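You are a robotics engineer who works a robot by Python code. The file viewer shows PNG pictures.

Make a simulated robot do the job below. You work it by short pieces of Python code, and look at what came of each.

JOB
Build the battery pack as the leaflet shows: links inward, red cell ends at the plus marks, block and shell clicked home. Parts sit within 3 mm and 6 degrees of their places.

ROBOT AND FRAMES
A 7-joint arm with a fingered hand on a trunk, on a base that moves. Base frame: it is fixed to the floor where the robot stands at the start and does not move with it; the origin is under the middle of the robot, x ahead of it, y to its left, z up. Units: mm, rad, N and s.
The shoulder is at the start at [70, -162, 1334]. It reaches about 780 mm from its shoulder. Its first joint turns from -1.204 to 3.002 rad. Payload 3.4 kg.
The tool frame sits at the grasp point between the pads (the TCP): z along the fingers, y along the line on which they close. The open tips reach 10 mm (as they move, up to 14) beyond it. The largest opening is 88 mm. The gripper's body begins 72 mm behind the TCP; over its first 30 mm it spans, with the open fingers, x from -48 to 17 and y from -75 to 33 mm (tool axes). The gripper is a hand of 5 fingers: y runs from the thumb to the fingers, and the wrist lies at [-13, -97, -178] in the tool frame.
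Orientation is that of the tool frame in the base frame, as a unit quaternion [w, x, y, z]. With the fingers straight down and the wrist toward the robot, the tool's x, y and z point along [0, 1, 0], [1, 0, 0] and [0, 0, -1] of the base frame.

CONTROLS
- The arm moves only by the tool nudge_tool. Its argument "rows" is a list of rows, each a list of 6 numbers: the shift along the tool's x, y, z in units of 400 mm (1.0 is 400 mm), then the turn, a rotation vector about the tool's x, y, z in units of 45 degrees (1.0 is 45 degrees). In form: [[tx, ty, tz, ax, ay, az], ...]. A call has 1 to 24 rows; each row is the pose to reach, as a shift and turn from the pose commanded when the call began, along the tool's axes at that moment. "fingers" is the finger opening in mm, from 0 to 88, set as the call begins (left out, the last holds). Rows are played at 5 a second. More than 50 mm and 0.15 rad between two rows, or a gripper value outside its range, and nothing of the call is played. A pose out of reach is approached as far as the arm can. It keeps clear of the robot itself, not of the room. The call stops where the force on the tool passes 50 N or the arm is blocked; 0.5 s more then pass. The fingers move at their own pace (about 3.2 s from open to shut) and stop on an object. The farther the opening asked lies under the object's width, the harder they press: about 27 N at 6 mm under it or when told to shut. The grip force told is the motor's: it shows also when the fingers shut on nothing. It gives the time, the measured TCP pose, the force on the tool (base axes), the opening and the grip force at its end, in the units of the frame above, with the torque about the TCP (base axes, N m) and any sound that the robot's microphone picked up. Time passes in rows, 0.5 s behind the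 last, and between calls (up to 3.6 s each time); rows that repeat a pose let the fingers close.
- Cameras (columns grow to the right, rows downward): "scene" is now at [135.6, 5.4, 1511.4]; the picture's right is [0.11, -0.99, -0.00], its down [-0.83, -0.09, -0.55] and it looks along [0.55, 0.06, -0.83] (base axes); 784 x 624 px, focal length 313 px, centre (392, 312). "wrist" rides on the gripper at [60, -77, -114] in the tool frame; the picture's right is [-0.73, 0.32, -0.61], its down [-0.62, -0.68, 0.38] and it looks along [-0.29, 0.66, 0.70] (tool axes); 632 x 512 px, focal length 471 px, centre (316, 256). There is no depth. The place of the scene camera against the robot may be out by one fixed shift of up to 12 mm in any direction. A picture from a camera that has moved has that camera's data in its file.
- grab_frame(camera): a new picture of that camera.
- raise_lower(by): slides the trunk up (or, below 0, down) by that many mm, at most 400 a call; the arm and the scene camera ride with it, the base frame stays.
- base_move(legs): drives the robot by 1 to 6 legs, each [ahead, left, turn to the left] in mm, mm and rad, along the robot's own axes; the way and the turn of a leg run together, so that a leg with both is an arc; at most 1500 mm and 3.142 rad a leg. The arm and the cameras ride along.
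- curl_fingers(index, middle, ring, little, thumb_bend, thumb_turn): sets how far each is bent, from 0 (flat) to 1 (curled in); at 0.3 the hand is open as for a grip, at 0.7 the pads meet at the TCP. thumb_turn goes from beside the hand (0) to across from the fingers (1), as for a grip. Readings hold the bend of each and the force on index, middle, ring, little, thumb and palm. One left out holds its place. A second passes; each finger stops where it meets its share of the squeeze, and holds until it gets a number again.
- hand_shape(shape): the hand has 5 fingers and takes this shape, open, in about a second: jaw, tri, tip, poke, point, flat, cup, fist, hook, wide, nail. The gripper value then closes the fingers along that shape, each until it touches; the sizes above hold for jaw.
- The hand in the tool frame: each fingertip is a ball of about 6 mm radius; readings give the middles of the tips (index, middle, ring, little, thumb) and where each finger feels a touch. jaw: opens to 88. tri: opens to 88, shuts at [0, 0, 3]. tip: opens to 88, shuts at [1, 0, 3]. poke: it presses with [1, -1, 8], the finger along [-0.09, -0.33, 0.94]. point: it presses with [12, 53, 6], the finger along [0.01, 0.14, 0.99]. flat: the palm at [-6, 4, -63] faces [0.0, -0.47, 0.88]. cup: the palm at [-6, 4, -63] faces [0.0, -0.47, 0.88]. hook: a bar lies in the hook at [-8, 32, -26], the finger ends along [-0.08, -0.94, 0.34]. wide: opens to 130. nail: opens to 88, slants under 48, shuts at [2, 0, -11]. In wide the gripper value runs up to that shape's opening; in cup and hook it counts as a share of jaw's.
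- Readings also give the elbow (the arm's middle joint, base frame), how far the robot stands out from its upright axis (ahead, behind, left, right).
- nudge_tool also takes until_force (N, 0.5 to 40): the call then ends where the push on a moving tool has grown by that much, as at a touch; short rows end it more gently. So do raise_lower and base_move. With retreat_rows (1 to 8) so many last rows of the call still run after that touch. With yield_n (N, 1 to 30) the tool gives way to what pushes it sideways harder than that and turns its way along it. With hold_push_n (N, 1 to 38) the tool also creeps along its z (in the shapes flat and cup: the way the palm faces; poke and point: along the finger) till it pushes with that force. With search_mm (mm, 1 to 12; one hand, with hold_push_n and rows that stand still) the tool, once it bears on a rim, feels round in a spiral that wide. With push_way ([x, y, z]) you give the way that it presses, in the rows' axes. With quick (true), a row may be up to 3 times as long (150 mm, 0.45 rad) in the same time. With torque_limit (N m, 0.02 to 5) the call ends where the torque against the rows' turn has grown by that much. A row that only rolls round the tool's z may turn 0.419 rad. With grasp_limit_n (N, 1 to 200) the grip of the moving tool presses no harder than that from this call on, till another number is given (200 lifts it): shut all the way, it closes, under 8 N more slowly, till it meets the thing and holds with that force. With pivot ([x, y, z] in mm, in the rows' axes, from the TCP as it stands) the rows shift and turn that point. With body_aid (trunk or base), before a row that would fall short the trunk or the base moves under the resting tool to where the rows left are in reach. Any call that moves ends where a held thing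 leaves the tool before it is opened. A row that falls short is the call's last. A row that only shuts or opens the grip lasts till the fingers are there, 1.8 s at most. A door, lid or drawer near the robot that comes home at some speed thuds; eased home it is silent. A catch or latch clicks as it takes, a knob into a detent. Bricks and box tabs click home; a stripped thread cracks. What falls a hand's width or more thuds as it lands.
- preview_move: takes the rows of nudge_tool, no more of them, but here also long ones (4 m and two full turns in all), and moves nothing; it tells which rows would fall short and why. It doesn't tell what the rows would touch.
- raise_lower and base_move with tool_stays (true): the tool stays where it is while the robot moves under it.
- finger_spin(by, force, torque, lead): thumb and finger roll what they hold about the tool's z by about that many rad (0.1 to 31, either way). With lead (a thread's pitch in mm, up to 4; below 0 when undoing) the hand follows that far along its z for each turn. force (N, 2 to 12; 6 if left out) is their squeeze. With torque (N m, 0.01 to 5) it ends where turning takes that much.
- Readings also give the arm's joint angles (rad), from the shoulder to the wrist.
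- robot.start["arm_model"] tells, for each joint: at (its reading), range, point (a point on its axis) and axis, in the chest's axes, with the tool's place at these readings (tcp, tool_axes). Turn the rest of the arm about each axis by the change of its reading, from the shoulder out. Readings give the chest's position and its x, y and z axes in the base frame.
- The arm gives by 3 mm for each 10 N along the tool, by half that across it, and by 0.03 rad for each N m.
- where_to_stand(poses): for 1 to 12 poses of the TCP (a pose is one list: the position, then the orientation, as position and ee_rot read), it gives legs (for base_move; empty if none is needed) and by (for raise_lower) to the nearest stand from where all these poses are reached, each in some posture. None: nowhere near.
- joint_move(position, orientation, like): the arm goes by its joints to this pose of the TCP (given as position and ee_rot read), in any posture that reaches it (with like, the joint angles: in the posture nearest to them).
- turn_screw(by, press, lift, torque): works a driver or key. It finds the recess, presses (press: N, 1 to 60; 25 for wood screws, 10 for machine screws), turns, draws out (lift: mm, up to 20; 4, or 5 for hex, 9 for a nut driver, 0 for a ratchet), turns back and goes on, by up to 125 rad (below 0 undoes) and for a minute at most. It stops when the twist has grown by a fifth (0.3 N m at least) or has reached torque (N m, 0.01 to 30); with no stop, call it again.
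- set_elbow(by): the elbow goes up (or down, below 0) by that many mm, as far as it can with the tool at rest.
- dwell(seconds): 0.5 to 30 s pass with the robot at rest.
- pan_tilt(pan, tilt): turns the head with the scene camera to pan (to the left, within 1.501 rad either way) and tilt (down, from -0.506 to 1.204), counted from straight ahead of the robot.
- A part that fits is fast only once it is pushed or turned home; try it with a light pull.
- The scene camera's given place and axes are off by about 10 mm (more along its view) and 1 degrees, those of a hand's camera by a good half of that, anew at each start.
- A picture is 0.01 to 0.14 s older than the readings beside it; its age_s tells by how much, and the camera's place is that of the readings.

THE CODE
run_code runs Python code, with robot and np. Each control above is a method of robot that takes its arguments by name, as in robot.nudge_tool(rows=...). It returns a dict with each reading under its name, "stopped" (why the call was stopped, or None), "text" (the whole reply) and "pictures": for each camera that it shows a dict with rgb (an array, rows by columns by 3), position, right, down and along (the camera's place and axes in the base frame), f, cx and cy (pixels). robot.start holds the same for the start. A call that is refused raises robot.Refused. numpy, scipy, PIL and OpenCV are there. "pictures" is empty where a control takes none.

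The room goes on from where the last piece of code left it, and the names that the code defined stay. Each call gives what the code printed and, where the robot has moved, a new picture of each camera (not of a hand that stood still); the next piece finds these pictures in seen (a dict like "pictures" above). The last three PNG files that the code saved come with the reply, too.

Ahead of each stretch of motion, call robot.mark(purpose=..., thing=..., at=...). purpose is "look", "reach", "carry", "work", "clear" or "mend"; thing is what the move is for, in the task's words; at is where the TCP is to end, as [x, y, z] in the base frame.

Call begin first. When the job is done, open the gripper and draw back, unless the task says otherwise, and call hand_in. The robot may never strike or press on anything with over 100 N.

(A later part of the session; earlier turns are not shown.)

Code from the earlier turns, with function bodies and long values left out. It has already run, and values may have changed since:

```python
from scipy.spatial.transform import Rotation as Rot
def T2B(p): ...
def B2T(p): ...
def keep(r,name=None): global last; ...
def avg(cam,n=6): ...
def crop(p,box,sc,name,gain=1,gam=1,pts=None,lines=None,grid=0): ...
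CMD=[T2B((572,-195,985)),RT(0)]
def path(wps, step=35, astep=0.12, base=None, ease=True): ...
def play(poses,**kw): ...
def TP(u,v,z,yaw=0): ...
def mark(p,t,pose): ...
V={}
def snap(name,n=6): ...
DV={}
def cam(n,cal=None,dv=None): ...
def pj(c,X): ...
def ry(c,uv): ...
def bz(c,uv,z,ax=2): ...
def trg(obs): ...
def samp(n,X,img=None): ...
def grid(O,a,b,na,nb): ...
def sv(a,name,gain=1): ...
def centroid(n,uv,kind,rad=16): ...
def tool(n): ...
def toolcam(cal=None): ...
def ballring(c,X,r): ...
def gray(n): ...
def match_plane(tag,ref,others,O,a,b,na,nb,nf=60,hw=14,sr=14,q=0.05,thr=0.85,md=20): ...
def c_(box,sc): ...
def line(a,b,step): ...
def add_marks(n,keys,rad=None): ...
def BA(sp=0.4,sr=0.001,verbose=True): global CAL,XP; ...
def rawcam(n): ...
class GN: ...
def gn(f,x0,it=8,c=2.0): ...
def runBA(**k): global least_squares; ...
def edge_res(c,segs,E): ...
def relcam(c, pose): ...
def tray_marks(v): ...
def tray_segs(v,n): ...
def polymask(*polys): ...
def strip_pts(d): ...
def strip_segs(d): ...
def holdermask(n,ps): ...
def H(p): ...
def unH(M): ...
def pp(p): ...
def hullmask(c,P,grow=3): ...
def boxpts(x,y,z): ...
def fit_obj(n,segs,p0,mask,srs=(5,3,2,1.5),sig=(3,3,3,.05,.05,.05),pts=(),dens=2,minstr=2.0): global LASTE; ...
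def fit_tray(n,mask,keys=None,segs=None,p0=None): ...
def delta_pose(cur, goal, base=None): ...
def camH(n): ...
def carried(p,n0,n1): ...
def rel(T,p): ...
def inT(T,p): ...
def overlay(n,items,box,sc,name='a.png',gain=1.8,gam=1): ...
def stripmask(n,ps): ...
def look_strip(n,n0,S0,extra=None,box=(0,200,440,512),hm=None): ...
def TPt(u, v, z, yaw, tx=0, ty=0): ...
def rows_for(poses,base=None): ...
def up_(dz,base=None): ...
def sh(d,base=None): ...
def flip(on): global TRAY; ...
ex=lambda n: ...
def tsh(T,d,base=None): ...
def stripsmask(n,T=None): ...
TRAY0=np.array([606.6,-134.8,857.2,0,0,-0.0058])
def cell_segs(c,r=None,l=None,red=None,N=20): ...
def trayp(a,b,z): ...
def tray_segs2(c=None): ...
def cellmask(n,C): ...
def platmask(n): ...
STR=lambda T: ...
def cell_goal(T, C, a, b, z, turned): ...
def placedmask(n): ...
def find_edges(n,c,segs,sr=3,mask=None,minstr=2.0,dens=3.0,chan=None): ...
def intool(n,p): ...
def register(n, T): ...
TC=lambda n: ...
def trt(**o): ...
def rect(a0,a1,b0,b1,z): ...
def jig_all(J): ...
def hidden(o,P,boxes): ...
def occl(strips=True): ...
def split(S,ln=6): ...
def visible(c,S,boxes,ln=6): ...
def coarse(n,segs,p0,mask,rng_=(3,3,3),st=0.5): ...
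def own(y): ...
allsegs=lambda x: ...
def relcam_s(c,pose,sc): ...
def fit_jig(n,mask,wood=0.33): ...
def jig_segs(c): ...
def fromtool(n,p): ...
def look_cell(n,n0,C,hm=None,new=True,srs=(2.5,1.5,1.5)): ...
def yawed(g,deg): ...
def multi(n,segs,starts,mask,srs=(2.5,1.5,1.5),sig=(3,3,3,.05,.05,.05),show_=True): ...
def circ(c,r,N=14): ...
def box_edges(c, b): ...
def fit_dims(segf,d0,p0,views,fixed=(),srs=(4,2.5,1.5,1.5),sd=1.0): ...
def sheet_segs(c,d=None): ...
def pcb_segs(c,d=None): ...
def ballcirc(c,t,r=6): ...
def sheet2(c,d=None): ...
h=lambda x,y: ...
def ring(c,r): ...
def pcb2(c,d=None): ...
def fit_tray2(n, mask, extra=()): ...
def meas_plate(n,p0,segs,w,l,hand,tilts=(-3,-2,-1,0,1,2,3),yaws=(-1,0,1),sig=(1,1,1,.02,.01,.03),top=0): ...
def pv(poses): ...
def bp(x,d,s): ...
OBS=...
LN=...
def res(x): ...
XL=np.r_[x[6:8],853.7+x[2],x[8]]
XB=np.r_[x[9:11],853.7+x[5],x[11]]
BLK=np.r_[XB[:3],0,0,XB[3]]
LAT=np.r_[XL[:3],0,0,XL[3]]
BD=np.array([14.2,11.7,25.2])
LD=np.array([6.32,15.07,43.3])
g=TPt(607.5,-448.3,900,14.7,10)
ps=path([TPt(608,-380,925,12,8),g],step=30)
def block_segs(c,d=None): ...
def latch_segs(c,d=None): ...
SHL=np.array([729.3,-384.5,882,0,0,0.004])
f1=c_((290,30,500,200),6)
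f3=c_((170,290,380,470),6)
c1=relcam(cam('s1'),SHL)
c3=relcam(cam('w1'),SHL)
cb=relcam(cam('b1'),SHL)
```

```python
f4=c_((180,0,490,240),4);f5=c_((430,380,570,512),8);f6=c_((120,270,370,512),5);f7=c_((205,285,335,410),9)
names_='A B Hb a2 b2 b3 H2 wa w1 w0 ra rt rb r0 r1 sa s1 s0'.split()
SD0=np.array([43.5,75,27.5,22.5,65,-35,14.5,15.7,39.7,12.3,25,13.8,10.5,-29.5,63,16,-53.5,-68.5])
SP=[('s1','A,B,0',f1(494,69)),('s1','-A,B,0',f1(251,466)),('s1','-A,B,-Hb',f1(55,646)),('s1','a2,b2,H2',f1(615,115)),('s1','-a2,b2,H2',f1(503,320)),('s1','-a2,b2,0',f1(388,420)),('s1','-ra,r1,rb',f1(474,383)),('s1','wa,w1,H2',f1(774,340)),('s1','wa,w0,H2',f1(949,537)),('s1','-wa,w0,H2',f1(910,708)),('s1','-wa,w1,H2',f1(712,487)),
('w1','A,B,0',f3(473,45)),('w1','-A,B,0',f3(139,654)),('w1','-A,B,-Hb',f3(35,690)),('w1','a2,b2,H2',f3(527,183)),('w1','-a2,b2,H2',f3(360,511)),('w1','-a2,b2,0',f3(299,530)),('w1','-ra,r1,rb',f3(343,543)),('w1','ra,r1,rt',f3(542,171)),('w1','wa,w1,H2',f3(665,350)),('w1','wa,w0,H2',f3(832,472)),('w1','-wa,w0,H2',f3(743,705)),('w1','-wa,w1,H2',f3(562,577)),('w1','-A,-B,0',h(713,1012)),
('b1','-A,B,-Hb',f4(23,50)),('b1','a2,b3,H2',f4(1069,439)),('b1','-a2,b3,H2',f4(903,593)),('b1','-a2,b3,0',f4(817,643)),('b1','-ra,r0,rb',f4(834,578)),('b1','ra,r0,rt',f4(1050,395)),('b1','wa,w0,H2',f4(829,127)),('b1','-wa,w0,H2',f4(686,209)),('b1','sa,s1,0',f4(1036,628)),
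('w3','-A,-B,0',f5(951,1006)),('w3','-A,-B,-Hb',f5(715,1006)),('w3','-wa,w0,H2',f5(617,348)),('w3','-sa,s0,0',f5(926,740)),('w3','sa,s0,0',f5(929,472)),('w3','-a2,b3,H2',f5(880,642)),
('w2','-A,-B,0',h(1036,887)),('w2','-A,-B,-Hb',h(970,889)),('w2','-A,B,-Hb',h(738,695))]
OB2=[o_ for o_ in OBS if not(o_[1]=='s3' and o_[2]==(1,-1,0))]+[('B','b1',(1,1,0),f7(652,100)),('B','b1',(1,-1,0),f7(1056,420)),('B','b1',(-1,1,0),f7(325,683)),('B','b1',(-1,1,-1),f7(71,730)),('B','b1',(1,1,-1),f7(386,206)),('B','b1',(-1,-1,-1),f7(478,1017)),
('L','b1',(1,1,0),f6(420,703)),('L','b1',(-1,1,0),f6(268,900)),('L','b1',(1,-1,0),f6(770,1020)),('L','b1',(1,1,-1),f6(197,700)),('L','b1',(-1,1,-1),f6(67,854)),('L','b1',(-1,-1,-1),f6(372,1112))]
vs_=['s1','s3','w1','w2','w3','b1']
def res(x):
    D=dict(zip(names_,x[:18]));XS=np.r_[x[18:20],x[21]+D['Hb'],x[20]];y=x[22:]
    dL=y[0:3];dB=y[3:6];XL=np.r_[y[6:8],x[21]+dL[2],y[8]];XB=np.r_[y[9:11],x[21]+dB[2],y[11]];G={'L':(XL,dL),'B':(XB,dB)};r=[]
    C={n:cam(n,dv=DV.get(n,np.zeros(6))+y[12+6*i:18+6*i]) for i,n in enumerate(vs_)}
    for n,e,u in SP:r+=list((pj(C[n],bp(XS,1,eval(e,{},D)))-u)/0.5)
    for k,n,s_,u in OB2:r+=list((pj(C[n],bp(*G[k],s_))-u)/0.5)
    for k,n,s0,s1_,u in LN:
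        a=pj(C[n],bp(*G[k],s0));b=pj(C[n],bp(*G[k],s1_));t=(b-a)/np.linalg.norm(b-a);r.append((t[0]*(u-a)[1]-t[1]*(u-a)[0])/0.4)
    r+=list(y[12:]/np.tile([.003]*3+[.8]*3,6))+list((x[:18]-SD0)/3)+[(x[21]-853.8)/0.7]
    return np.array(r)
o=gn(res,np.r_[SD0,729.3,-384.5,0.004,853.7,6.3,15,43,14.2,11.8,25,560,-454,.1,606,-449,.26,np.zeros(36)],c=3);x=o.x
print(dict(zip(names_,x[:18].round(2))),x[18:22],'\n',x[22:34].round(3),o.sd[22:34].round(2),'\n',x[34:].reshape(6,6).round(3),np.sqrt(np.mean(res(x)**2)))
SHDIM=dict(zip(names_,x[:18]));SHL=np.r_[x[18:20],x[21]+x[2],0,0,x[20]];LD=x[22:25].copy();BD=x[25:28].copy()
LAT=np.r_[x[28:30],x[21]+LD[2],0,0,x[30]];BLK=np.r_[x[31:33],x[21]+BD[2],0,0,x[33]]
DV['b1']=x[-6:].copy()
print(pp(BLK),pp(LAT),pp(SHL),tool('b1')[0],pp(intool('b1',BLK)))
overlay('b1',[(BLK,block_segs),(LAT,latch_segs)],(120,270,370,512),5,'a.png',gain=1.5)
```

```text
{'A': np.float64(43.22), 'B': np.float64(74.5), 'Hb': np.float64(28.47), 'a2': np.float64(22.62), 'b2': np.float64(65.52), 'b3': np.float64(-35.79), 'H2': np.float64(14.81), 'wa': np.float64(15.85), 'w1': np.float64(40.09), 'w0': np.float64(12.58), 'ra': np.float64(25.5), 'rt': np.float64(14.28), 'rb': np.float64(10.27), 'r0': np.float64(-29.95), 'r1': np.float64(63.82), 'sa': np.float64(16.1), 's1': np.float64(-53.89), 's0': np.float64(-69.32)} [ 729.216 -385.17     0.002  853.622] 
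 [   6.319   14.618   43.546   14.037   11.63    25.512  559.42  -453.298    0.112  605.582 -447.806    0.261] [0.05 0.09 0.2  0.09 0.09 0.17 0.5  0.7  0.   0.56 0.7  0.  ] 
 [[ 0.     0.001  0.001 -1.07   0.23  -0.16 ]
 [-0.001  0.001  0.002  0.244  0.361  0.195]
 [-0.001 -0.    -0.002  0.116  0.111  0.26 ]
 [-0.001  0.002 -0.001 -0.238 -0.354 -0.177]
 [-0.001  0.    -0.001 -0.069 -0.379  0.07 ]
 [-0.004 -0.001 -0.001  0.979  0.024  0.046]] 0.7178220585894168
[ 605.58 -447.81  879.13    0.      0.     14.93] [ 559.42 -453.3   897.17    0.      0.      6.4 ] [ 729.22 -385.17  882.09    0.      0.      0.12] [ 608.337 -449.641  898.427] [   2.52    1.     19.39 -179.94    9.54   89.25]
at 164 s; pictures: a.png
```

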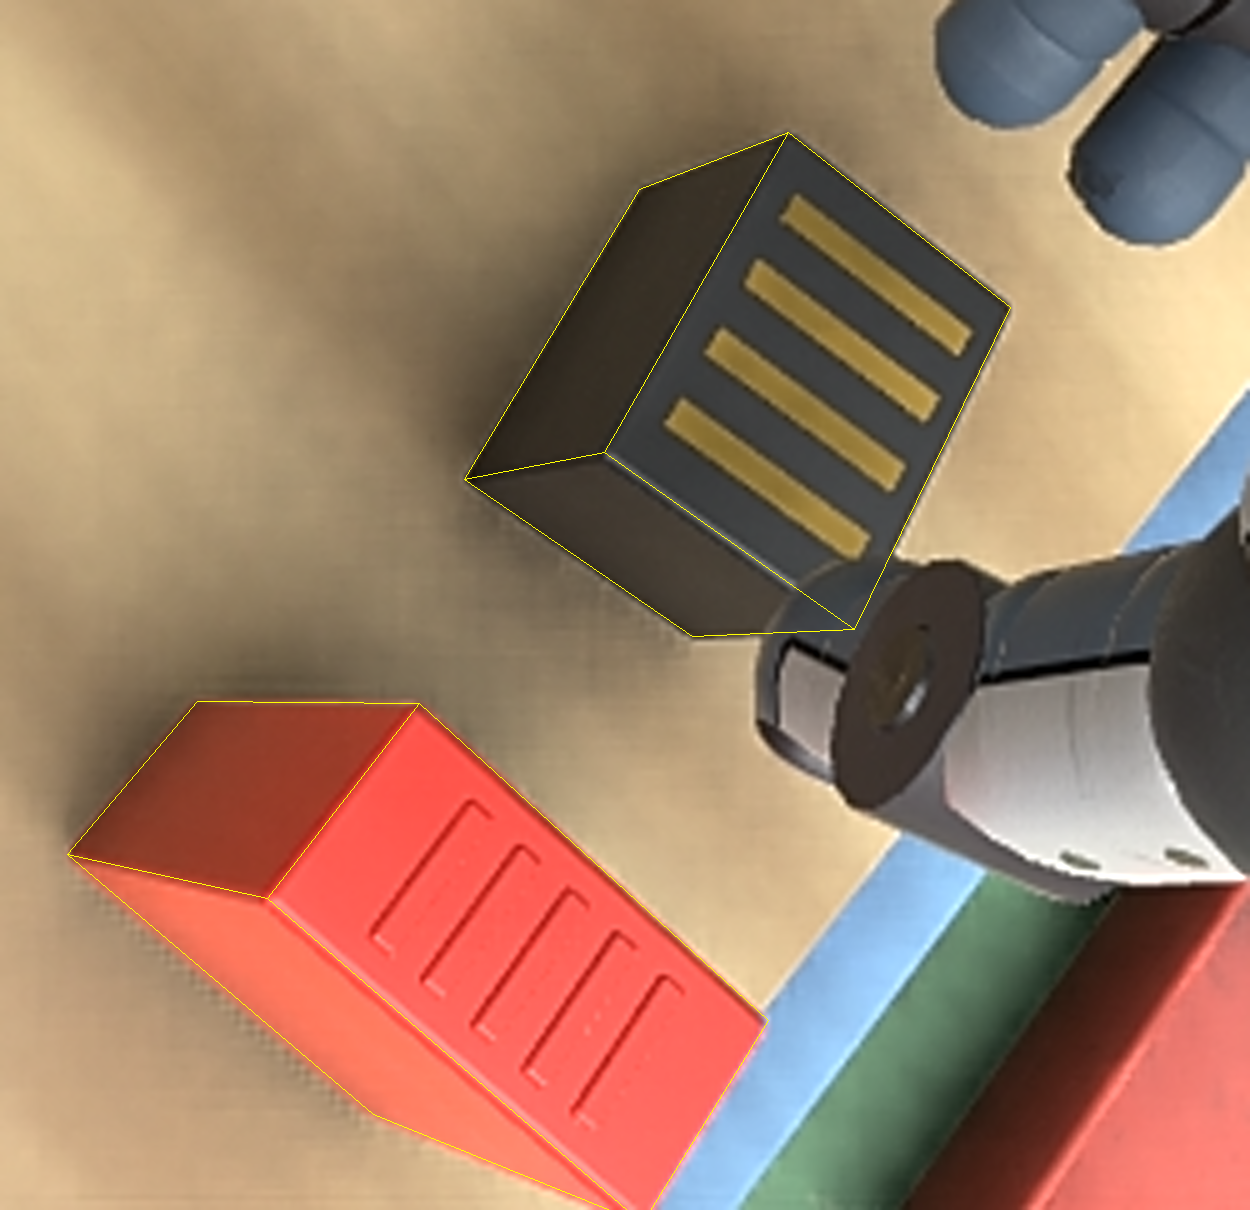

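```python
tg=inT(BLK,(1.2,0,-6.3,0,0,0))[:3];d=tg-tool('b1')[0];print(d)
g=yawed(sh(d),0.5)
ps=path([yawed(sh((d[0],d[1],-8)),0.5),g],step=5);pv(ps)
mark('reach','black block',g)
r=play(ps,until_force=2)
```

```text
[ -1.595   2.144 -25.593]
every row is in reach
t 166.6 stopped None | TCP [ 605.1 -446.4  874.2] cmd [ 605.9 -446.2  874.4] yaw 14.9 z [-0.162 -0.042 -0.986] | F [ 0.4  0.2 -0.2] M [-0.01  0.    0.01] | w 34.4 0.0 [0.0, 0.0, 0.1, 0.1, 0.1, 0.0]
  q [0.682, 1.11, -1.386, 0.536, 2.559, -0.764, -1.401] tips [[7.2, 22.9, 4.2], [-7.5, 23.0, 3.3], [-21.0, -5.7, -44.9], [-29.9, -6.9, -52.5], [0.4, -23.6, 2.4]] chest [ 226.7  118.7 1333.9]
   joints allow a turn about the tool's z of [0.349, 0.0]
at 167 s; pictures: scene, wrist
```

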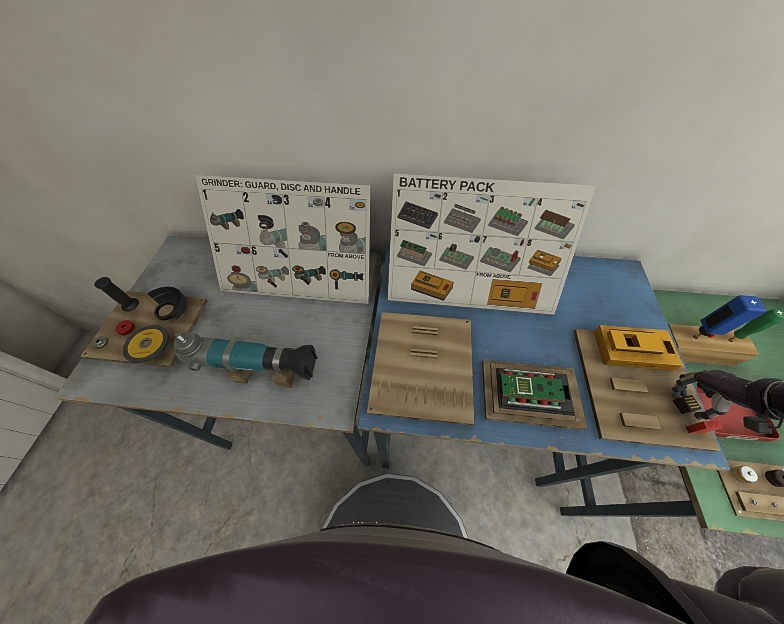

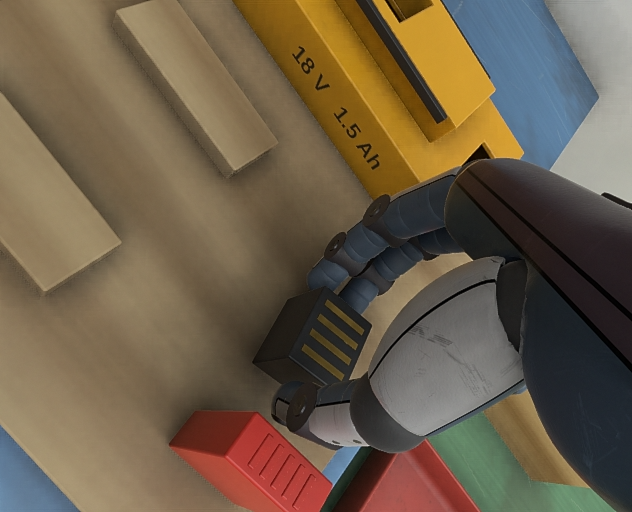

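```python
snap('b2')
HB=polymask([(302,280),(310,255),(335,225),(380,188),(470,150),(632,150),(632,512),(560,512),(520,400),(460,425),(437,438),(405,456),(372,452),(345,454),(318,448),(268,420),(268,392),(285,377),(352,376),(364,372),(366,345),(385,315),(380,305),(358,323),(335,320),(325,300)])
cb=relcam(cam('b1'),BLK)
print([bz(cb,f7(*u),0).round(2) for u in[(667,213),(638,258),(986,462),(962,508),(461,581),(429,626),(803,829),(778,873)]])
def block2(c):
    S=block_segs(c)
    for a in(-8.1,-2.7,2.7,8.1):S+=rect(a-1.1,a+1.1,-9.1,9.1,0.05)
    return S
p=coarse('b2',block2(relcam(cam('b2'),BLK)),BLK,HB)
p=fit_obj('b2',block2,p,HB,srs=(2,1.5,1.2),sig=(3,3,3,.004,.004,.02));PB={'b2':p}
print(pp(p),pp(intool('b2',p)),rel(p,np.r_[tool('b2')[0],0,0,0])[:3])
overlay('b2',[(p,block2),(inT(p,rel(BLK,LAT)),latch_segs)],(120,240,400,512),4,'a.png',gain=1.5)
```

```text
[array([10.41,  8.72,  0.  ]), array([7.99, 8.86, 0.  ]), array([10.36, -9.61,  0.  ]), array([ 7.97, -9.56,  0.  ]), array([-7.64,  8.7 ,  0.  ]), array([-9.87,  8.95,  0.  ]), array([-7.62, -9.52,  0.  ]), array([-9.73, -9.39,  0.  ])]
  fit n 246 med 0.13 rms 0.51 sd [0.059 0.062 0.127 0.001 0.002 0.002]
[ 604.63 -449.12  879.65    0.22   -0.16   15.16] [  -1.42   -1.79   -6.   -179.98    9.7    89.63] [ 0.766  1.411 -6.222]
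at 167 s; pictures: a.png
```

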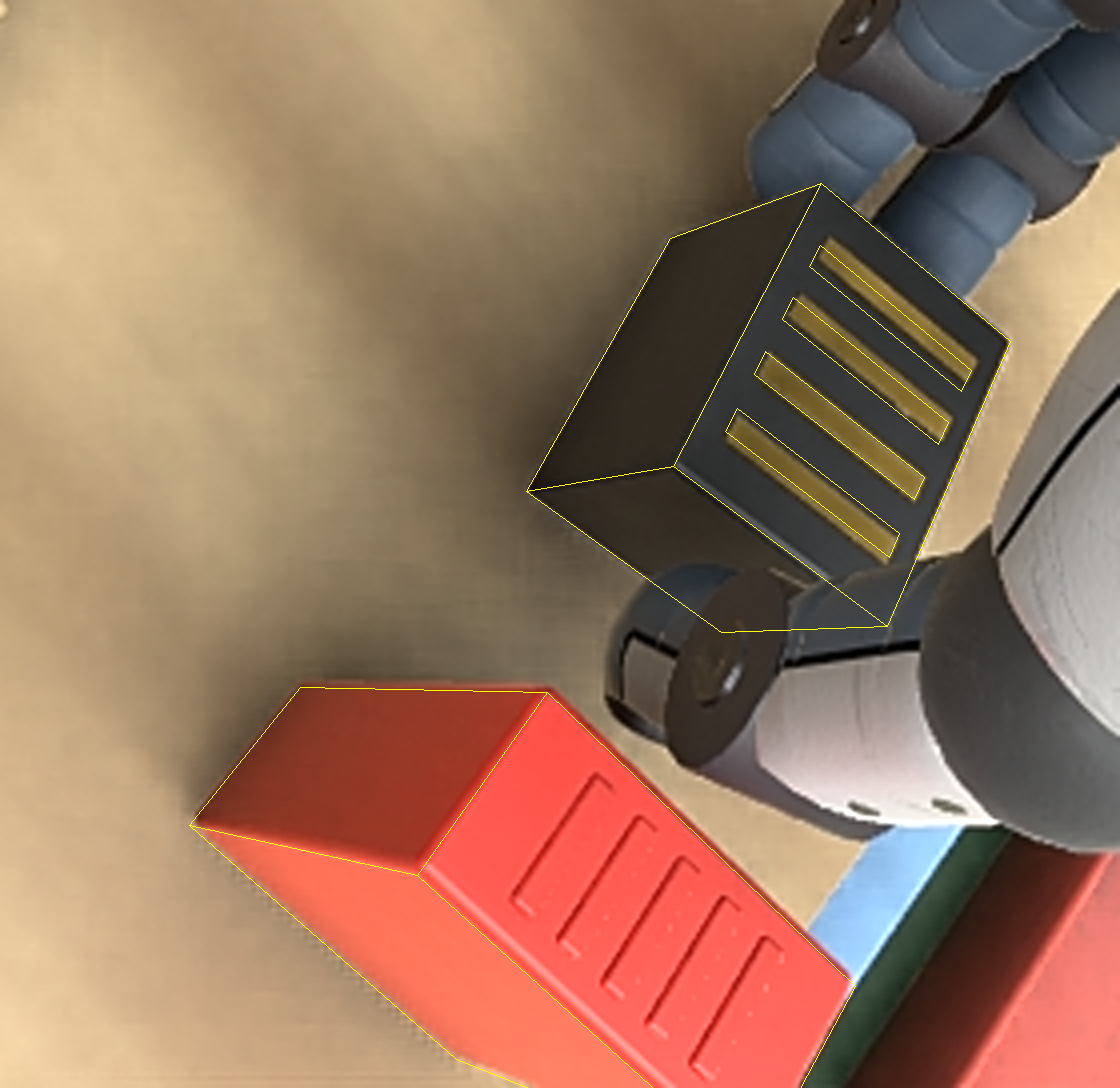

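```python
def block2(c):
    S=block_segs(c)
    for a in(-9,-3,3,9):S+=rect(a-1.15,a+1.15,-9.15,9.15,0.45)
    return S
g=tsh(BLK,(0.4,-1.2,0))
mark('reach','black block',g)
r=play([g]*5,fingers=0,grasp_limit_n=18)
```

```text
t 168.1 stopped None | TCP [ 605.4 -446.5  873.5] cmd [ 606.6 -447.2  874.4] yaw 14.9 z [-0.161 -0.041 -0.986] | F [ 0.7 -0.1  0.8] M [-0.   -0.04  0.01] | w 22.2 17.7 [9.0, 8.0, 0.0, 0.0, 17.0, 0.0]
  q [0.686, 1.1, -1.384, 0.515, 2.56, -0.775, -1.407] tips [[7.0, 17.4, 2.7], [-8.5, 16.8, 2.8], [-21.0, -5.9, -51.0], [-29.6, -6.7, -55.9], [0.2, -18.9, 2.2]] chest [ 226.7  118.8 1333.9]
   mean force [-0.16, 0.17, 0.49]
   touch [[6.3, 13.4, 4.0], [-8.1, 14.7, 2.9], None, None, [-0.4, -15.8, 2.0]]
   joints allow a turn about the tool's z of [0.349, 0.0]
at 168 s; pictures: scene, wrist
```

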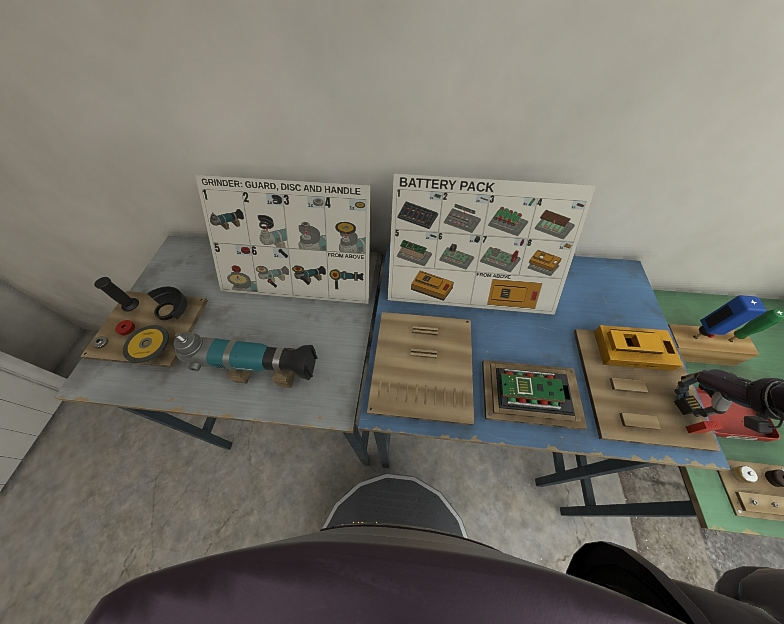

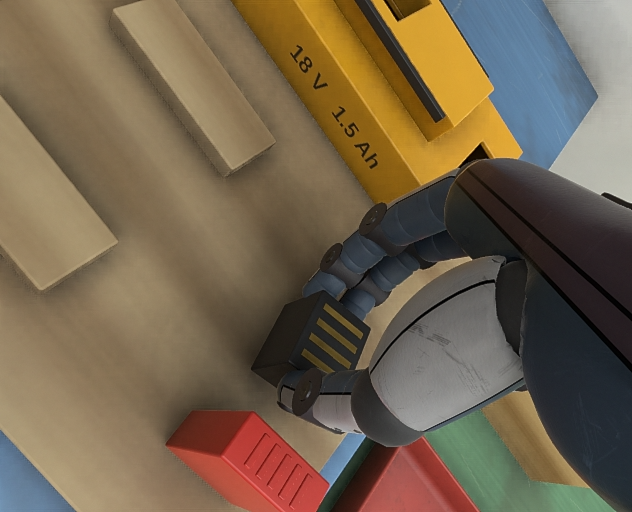

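```python
snap('b3')
HB=HB*polymask([(272,395),(285,368),(345,362),(352,420),(275,420)])
p=multi('b3',block2,[coarse('b3',block2(relcam(cam('b3'),BLK)),inT(PB['b2'],(0,0,0,0,np.radians(t_),np.radians(y))),HB) for y in(-3,0,3) for t_ in(-4,0,4)],HB,srs=(2.5,1.5,1.2),sig=(3,3,3,.03,.03,.03));PB['b3']=p
print(pp(p),pp(intool('b3',p)))
overlay('b3',[(p,block2)],(220,240,400,440),6,'a.png',gain=1.8)
g=delta_pose(p,inT(TRAY0,(0,18.2,23.2+25.5+12,0,0,0)),base=(T2B(tool('b3')[0]),CMD[1]))
def between(a,b,f_,dz=0):
    return (a[0]+(b[0]-a[0])*f_+np.array([0,0,dz]),Rot.from_rotvec(Rot.from_matrix(b[1]@a[1].T).as_rotvec()*f_).as_matrix()@a[1])
u1=sh((3,1,14));u2=sh((6,12,38));u4=sh((0,-35,10),g)
ps=path([u1,u2,between(u2,u4,0.3,12),u4,g],step=22);print(len(ps),B2T(g[0]));pv(ps)
```

```text
232.2 [  -1.78   -3.06   -5.95 -180.      7.16   89.38]
232.2 [  -1.78   -3.07   -5.96 -180.      7.16   89.38]
232.1 [  -1.78   -3.07   -5.96 -180.      7.16   89.39]
232.1 [ -1.78  -3.07  -5.96 180.     7.16  89.38]
[ 603.1  -449.58  880.69    0.15    2.41   15.4 ] [  -1.78   -3.06   -5.95 -180.      7.16   89.38]
18 [ 609.033 -114.865  911.607]
every row is in reach
at 168 s; pictures: scene, wrist, a.png
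```

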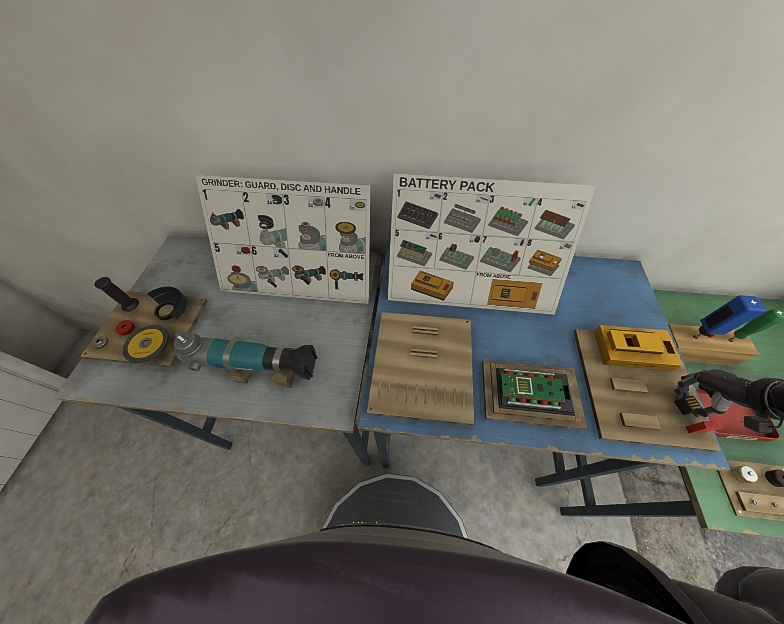

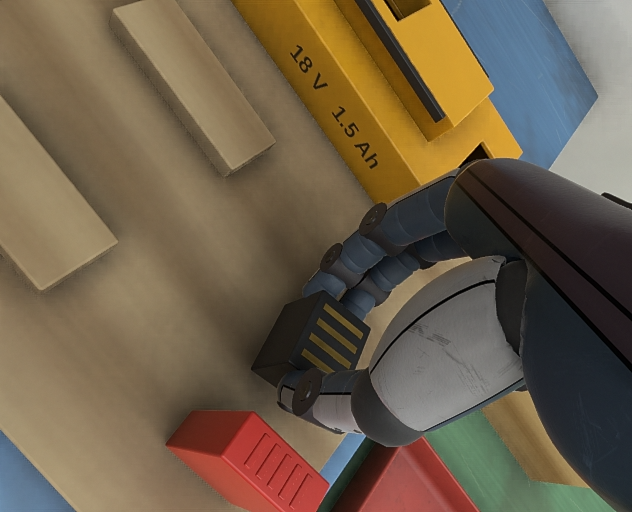

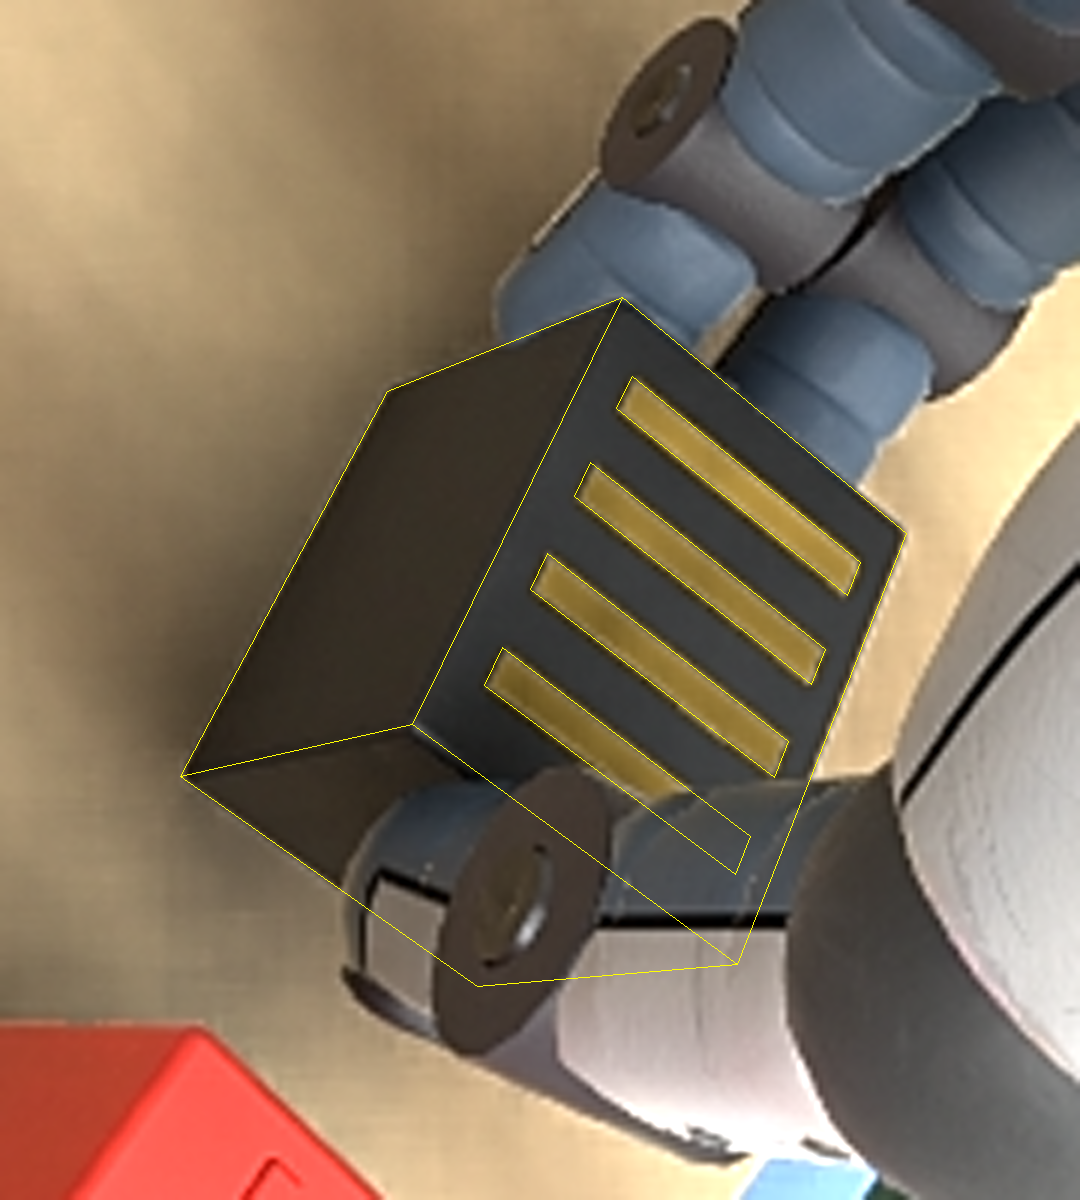

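```python
mark('carry','black block',g)
r=play(ps)
```

```text
t 173.0 stopped None | TCP [ 607.7 -114.6  909.5] cmd [ 609.  -114.9  911.6] yaw -0.6 z [-0.126 -0.001 -0.992] | F [ 0.5 -0.5  0.1] M [0.01 0.01 0.  ] | w 21.4 18.3 [8.4, 8.3, 0.0, 0.0, 16.9, 0.0]
  q [0.716, 1.148, -1.473, 2.061, 0.353, -0.96, 1.323] tips [[7.8, 17.0, 4.0], [-8.5, 16.8, 2.8], [-20.8, -4.1, -55.6], [-30.9, -4.7, -60.1], [0.2, -18.9, 2.2]] chest [ 226.7  119.6 1333.5]
   touch [[7.1, 13.3, 3.9], [-7.9, 14.0, 3.4], None, None, [-0.9, -15.6, 1.3]]
   joints allow a turn about the tool's z of [0.524, -0.698]
at 173 s; pictures: scene, wrist
```

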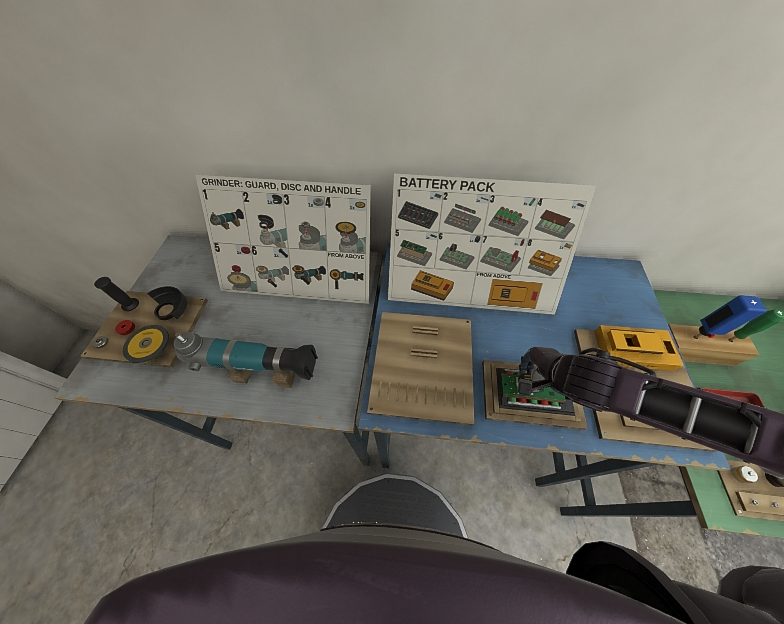

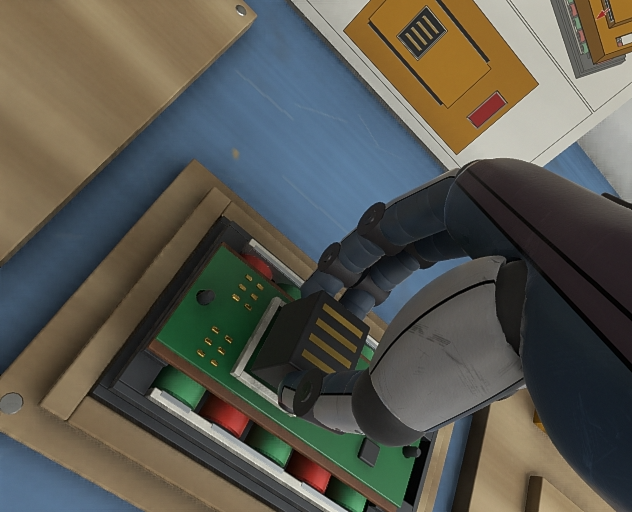

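```python
snap('b4')
PCB0=inT(TRAY0,(0.1,0.5,23.5,0,0,-0.001))
def meas_block(n,p0):
    p=multi(n,block2,[inT(p0,(0,0,0,np.radians(a),np.radians(t_),0)) for a in(-2,0,2) for t_ in(-2,0,2)],HB,srs=(2.5,1.5,1.2),sig=(.5,.5,.5,.02,.02,.02))
    m=HB*hullmask(relcam(cam(n),p),boxpts((-BD[0],BD[0]),(-BD[1],BD[1]),(-BD[2],0)))
    q=coarse(n,pcb2(None),PCB0,m,(4,4,3))
    q=fit_obj(n,pcb2,q,m,srs=(2,1.5,1.2),sig=(3,3,3,.002,.002,.01))
    S=inT(q,(0,17.74,0,0,0,0));r_=rel(S,p)
    print('pcb',pp(q),'\nblock in socket',pp(r_),'bottom',inT(r_,(0,0,-BD[2],0,0,0))[:3].round(2))
    overlay(n,[(p,block2),(q,pcb2)],(100,220,400,470),4,'a.png',gain=1.5)
    PB[n]=p;return p,S
p,S=meas_block('b4',carried(PB['b3'],'b3','b4'))
```

```text
238.7 [  -1.75   -3.09   -6.02 -179.67    6.44   88.18]
238.2 [  -1.77   -3.08   -5.99 -179.62    6.48   88.24]
236.9 [  -1.76   -3.1    -6.02 -179.67    6.41   88.08]
236.8 [  -1.76   -3.1    -6.02 -179.68    6.41   88.08]
  fit n 341 med 0.23 rms 0.48 sd [0.038 0.043 0.09  0.001 0.002 0.001]
pcb [ 606.21 -134.09  880.16    0.13   -0.05   -0.55] 
block in socket [-1.06  1.07 35.43  0.41  0.9   1.84] bottom [-1.47  1.24  9.92]
at 173 s; pictures: a.png
```

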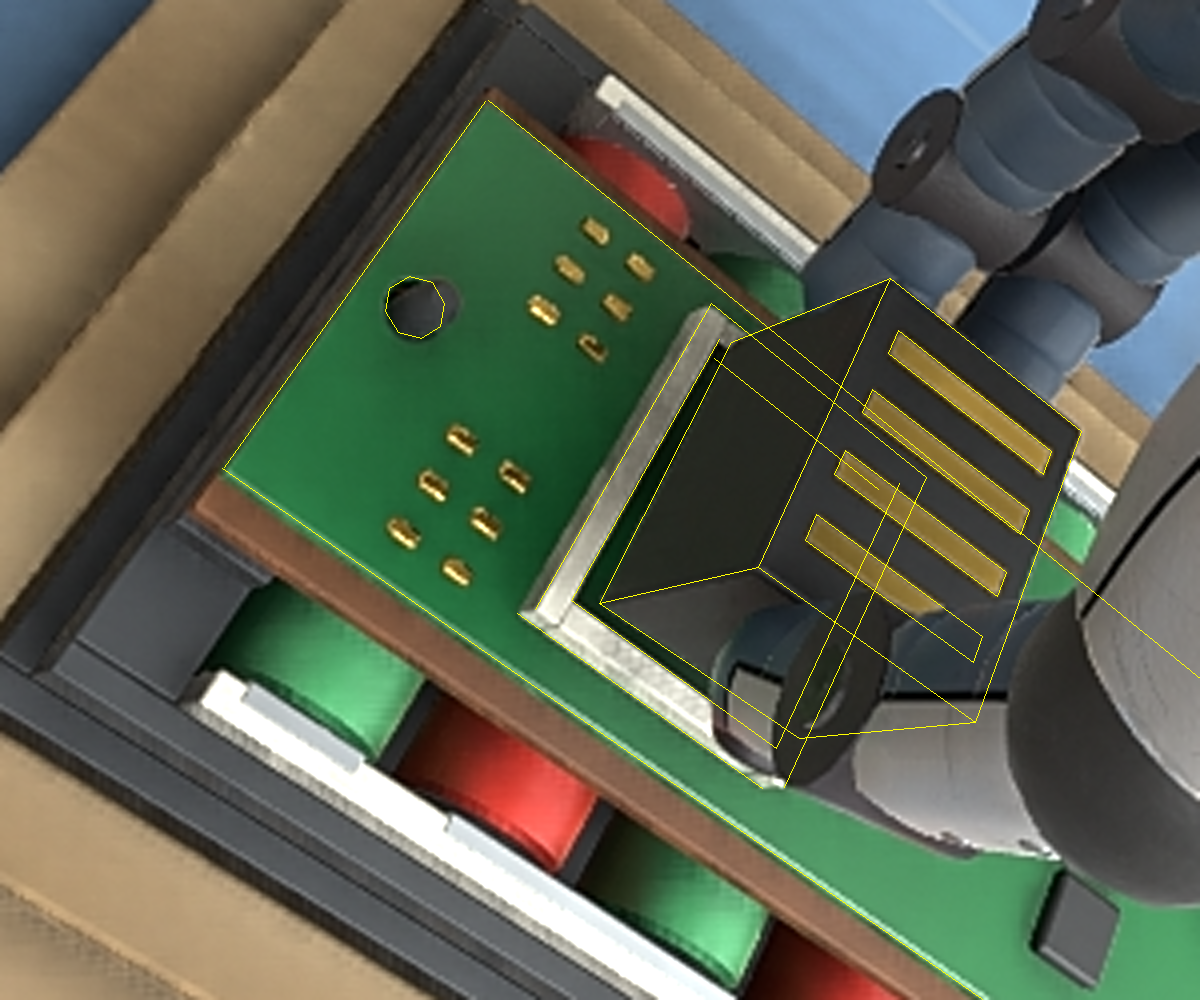

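```python
HB0=polymask([(302,280),(310,255),(335,225),(380,188),(470,150),(632,150),(632,512),(560,512),(520,400),(460,425),(437,438),(405,456),(372,452),(345,454),(318,448),(268,420),(268,392),(285,377),(352,376),(364,372),(366,345),(385,315),(380,305),(358,323),(335,320),(325,300)])
q=fit_obj('b1',block2,BLK,HB0,srs=(2,1.5,1.2),sig=(3,3,3,.002,.002,.02));print(pp(q),pp(rel(BLK,q)))
o_=cam('b1')[0];k=(o_[2]-853.62)/(o_[2]-(q[2]-BD[2]));print('scale',k)
def shell_segs(c,D=None):
    D=D or SHDIM;A,B,Hb,a2,b2,b3,H2,wa,w1,w0,ra,rt,rb,r0,r1,sa,s1,s0=[D[k] for k in names_]
    S=box_edges(c,(-A,A,-B,B,-Hb,0))+[((-a2,b2,H2),(a2,b2,H2)),((-a2,b3,H2),(a2,b3,H2)),((a2,b3,H2),(a2,b2,H2)),((-a2,b3,0),(-a2,b2,0)),((-a2,b2,0),(-a2,b2,H2))]+rect(-wa,wa,w0,w1,H2)+[((-ra,r0,rb),(-ra,r1,rb)),((-a2,r0,rt),(-a2,r1,rt))]+rect(-sa,sa,s0,s1,0)
    return [g for _,g in visible(c,S,[(-a2+.3,a2-.3,b3+.3,b2-.3,0.3,H2-.3),(a2,ra,r0,r1,rb,rt-.3)])]
for n in('b1','b2','b3'):
    s_=fit_obj(n,shell_segs,coarse(n,shell_segs(relcam(cam(n),SHL)),SHL,HB),HB,srs=(2,1.5,1.2),sig=(3,3,3,.001,.001,.001))
    b_=fit_obj(n,block2,PB.get(n,BLK),HB,srs=(2,1.5,1.2),sig=(3,3,3,.002,.002,.02))
    l_=fit_obj(n,latch_segs,inT(b_,rel(BLK,LAT)) if n!='b3' else coarse(n,latch_segs(relcam(cam(n),LAT)),LAT,HB),HB,srs=(2.5,1.5,1.2),sig=(3,3,3,.002,.002,.02))
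    print(n,pp(s_),'\n  block',(b_[:3]-s_[:3]+SHL[:3]).round(2),'latch',(l_[:3]-s_[:3]+SHL[:3]).round(2),'tool',(tool(n)[0]-s_[:3]+SHL[:3]).round(2))
overlay('b3',[(s_,shell_segs)],(220,0,540,220),4,'a.png',gain=1)
```

```text
fit n 383 med 0.12 rms 0.25 sd [0.05  0.05  0.123 0.001 0.001 0.001]
[ 605.1  -447.66  880.21    0.24    0.25   14.94] [-0.43  0.27  1.08  0.24  0.25  0.01]
scale 1.0061071374523258
  fit n 561 med 0.14 rms 0.35 sd [0.075 0.034 0.06  0.001 0.001 0.001]
  fit n 369 med 0.13 rms 0.25 sd [0.052 0.051 0.127 0.001 0.001 0.002]
  fit n 236 med 0.06 rms 0.3 sd [0.025 0.049 0.122 0.001 0.001 0.001]
b1 [ 728.01 -385.19  883.1     0.07   -0.72    0.07] 
  block [ 606.27 -447.62  879.27] latch [ 560.51 -453.11  896.62] tool [ 609.55 -449.62  897.42]
  fit n 476 med 0.14 rms 0.43 sd [0.081 0.033 0.055 0.001 0.001 0.001]
  fit n 287 med 0.08 rms 0.21 sd [0.056 0.057 0.114 0.001 0.002 0.002]
  fit n 236 med 0.14 rms 0.43 sd [0.031 0.05  0.111 0.001 0.001 0.001]
b2 [ 727.79 -386.52  882.58    0.4    -0.64    0.15] 
  block [ 606.32 -447.82  878.9 ] latch [ 560.3  -453.28  896.95] tool [ 606.43 -446.18  872.95]
  fit n 476 med 0.15 rms 0.43 sd [0.08  0.034 0.054 0.001 0.001 0.001]
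  fit n 289 med 0.1 rms 0.24 sd [0.061 0.057 0.112 0.001 0.001 0.002]
  fit n 234 med 0.17 rms 0.37 sd [0.036 0.055 0.135 0.001 0.001 0.001]
b3 [ 726.74 -385.53  883.29    0.27   -0.57    0.14] 
  block [ 605.57 -449.21  879.49] latch [ 560.44 -453.37  896.81] tool [ 607.08 -446.97  873.11]
at 173 s; pictures: a.png
```

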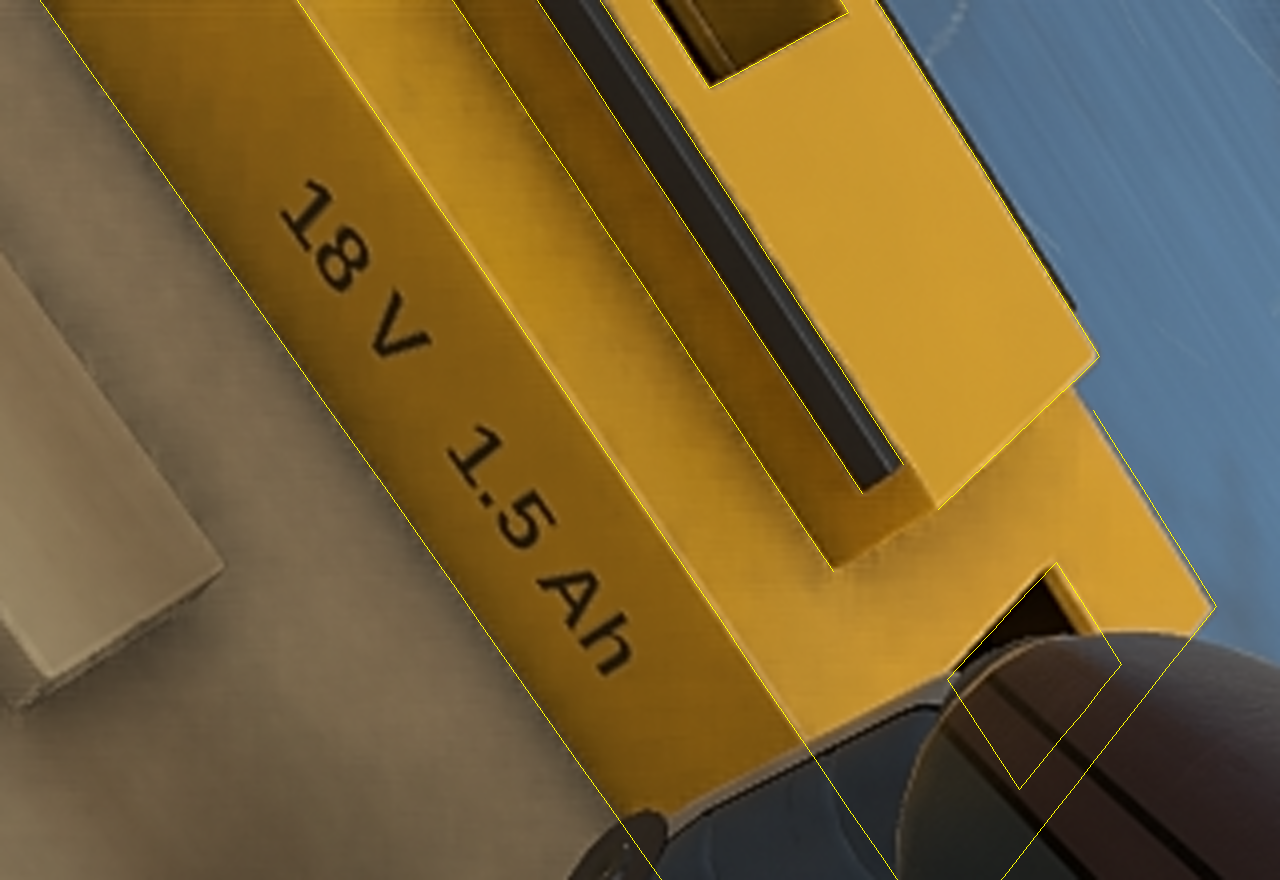

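```python
K=1.008;BD=BD*K
def block2(c):
    S=block_segs(c)
    for a in(-9,-3,3,9):S+=rect(K*(a-1.15),K*(a+1.15),-9.15*K,9.15*K,0.45)
    return S
p0=PB['b4'].copy();p0[:3]=cam('b4')[0]+(p0[:3]-cam('b4')[0])*K
p,S=meas_block('b4',p0)
g=delta_pose(p,inT(S,(-0.5,0.1,BD[2]+4.9,0,0,0)))
print(B2T(g[0]-CMD[0]))
if np.linalg.norm(g[0]-CMD[0])<7:
    mark('carry','black block',g)
    r=play(line(CMD,g,1.5),until_force=2)
```

```text
237.0 [  -2.3    -2.43   -5.11 -179.67    6.41   88.12]
236.8 [  -2.3    -2.43   -5.11 -179.68    6.41   88.07]
236.7 [  -2.3    -2.43   -5.11 -179.68    6.41   88.06]
236.7 [  -2.3    -2.44   -5.11 -179.68    6.41   88.06]
  fit n 340 med 0.24 rms 0.48 sd [0.038 0.043 0.09  0.001 0.002 0.001]
pcb [ 606.21 -134.09  880.16    0.13   -0.05   -0.55] 
block in socket [-0.52  0.52 34.45  0.42  0.93  1.9 ] bottom [-0.94  0.69  8.73]
[ 0.1   -0.539 -3.786]
t 174.1 stopped None | TCP [ 607.5 -114.   906.4] cmd [ 609.1 -115.4  907.8] yaw -2.6 z [-0.112 -0.002 -0.994] | F [-0.1  0.4  0.4] M [0.01 0.04 0.  ] | w 20.9 18.2 [8.9, 8.9, 0.0, 0.0, 17.7, 0.0]
  q [0.689, 1.141, -1.464, 2.063, 0.302, -0.979, 1.377] tips [[7.8, 17.0, 4.0], [-8.5, 16.8, 2.8], [-20.8, -4.1, -55.6], [-30.9, -4.7, -60.1], [0.2, -18.9, 2.2]] chest [ 226.7  119.6 1333.5]
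   touch [[7.3, 13.7, 4.0], [-8.8, 13.4, 4.2], None, None, [0.8, -16.1, 2.4]]
   joints allow a turn about the tool's z of [0.524, -0.698]
at 174 s; pictures: scene, wrist, a.png
```

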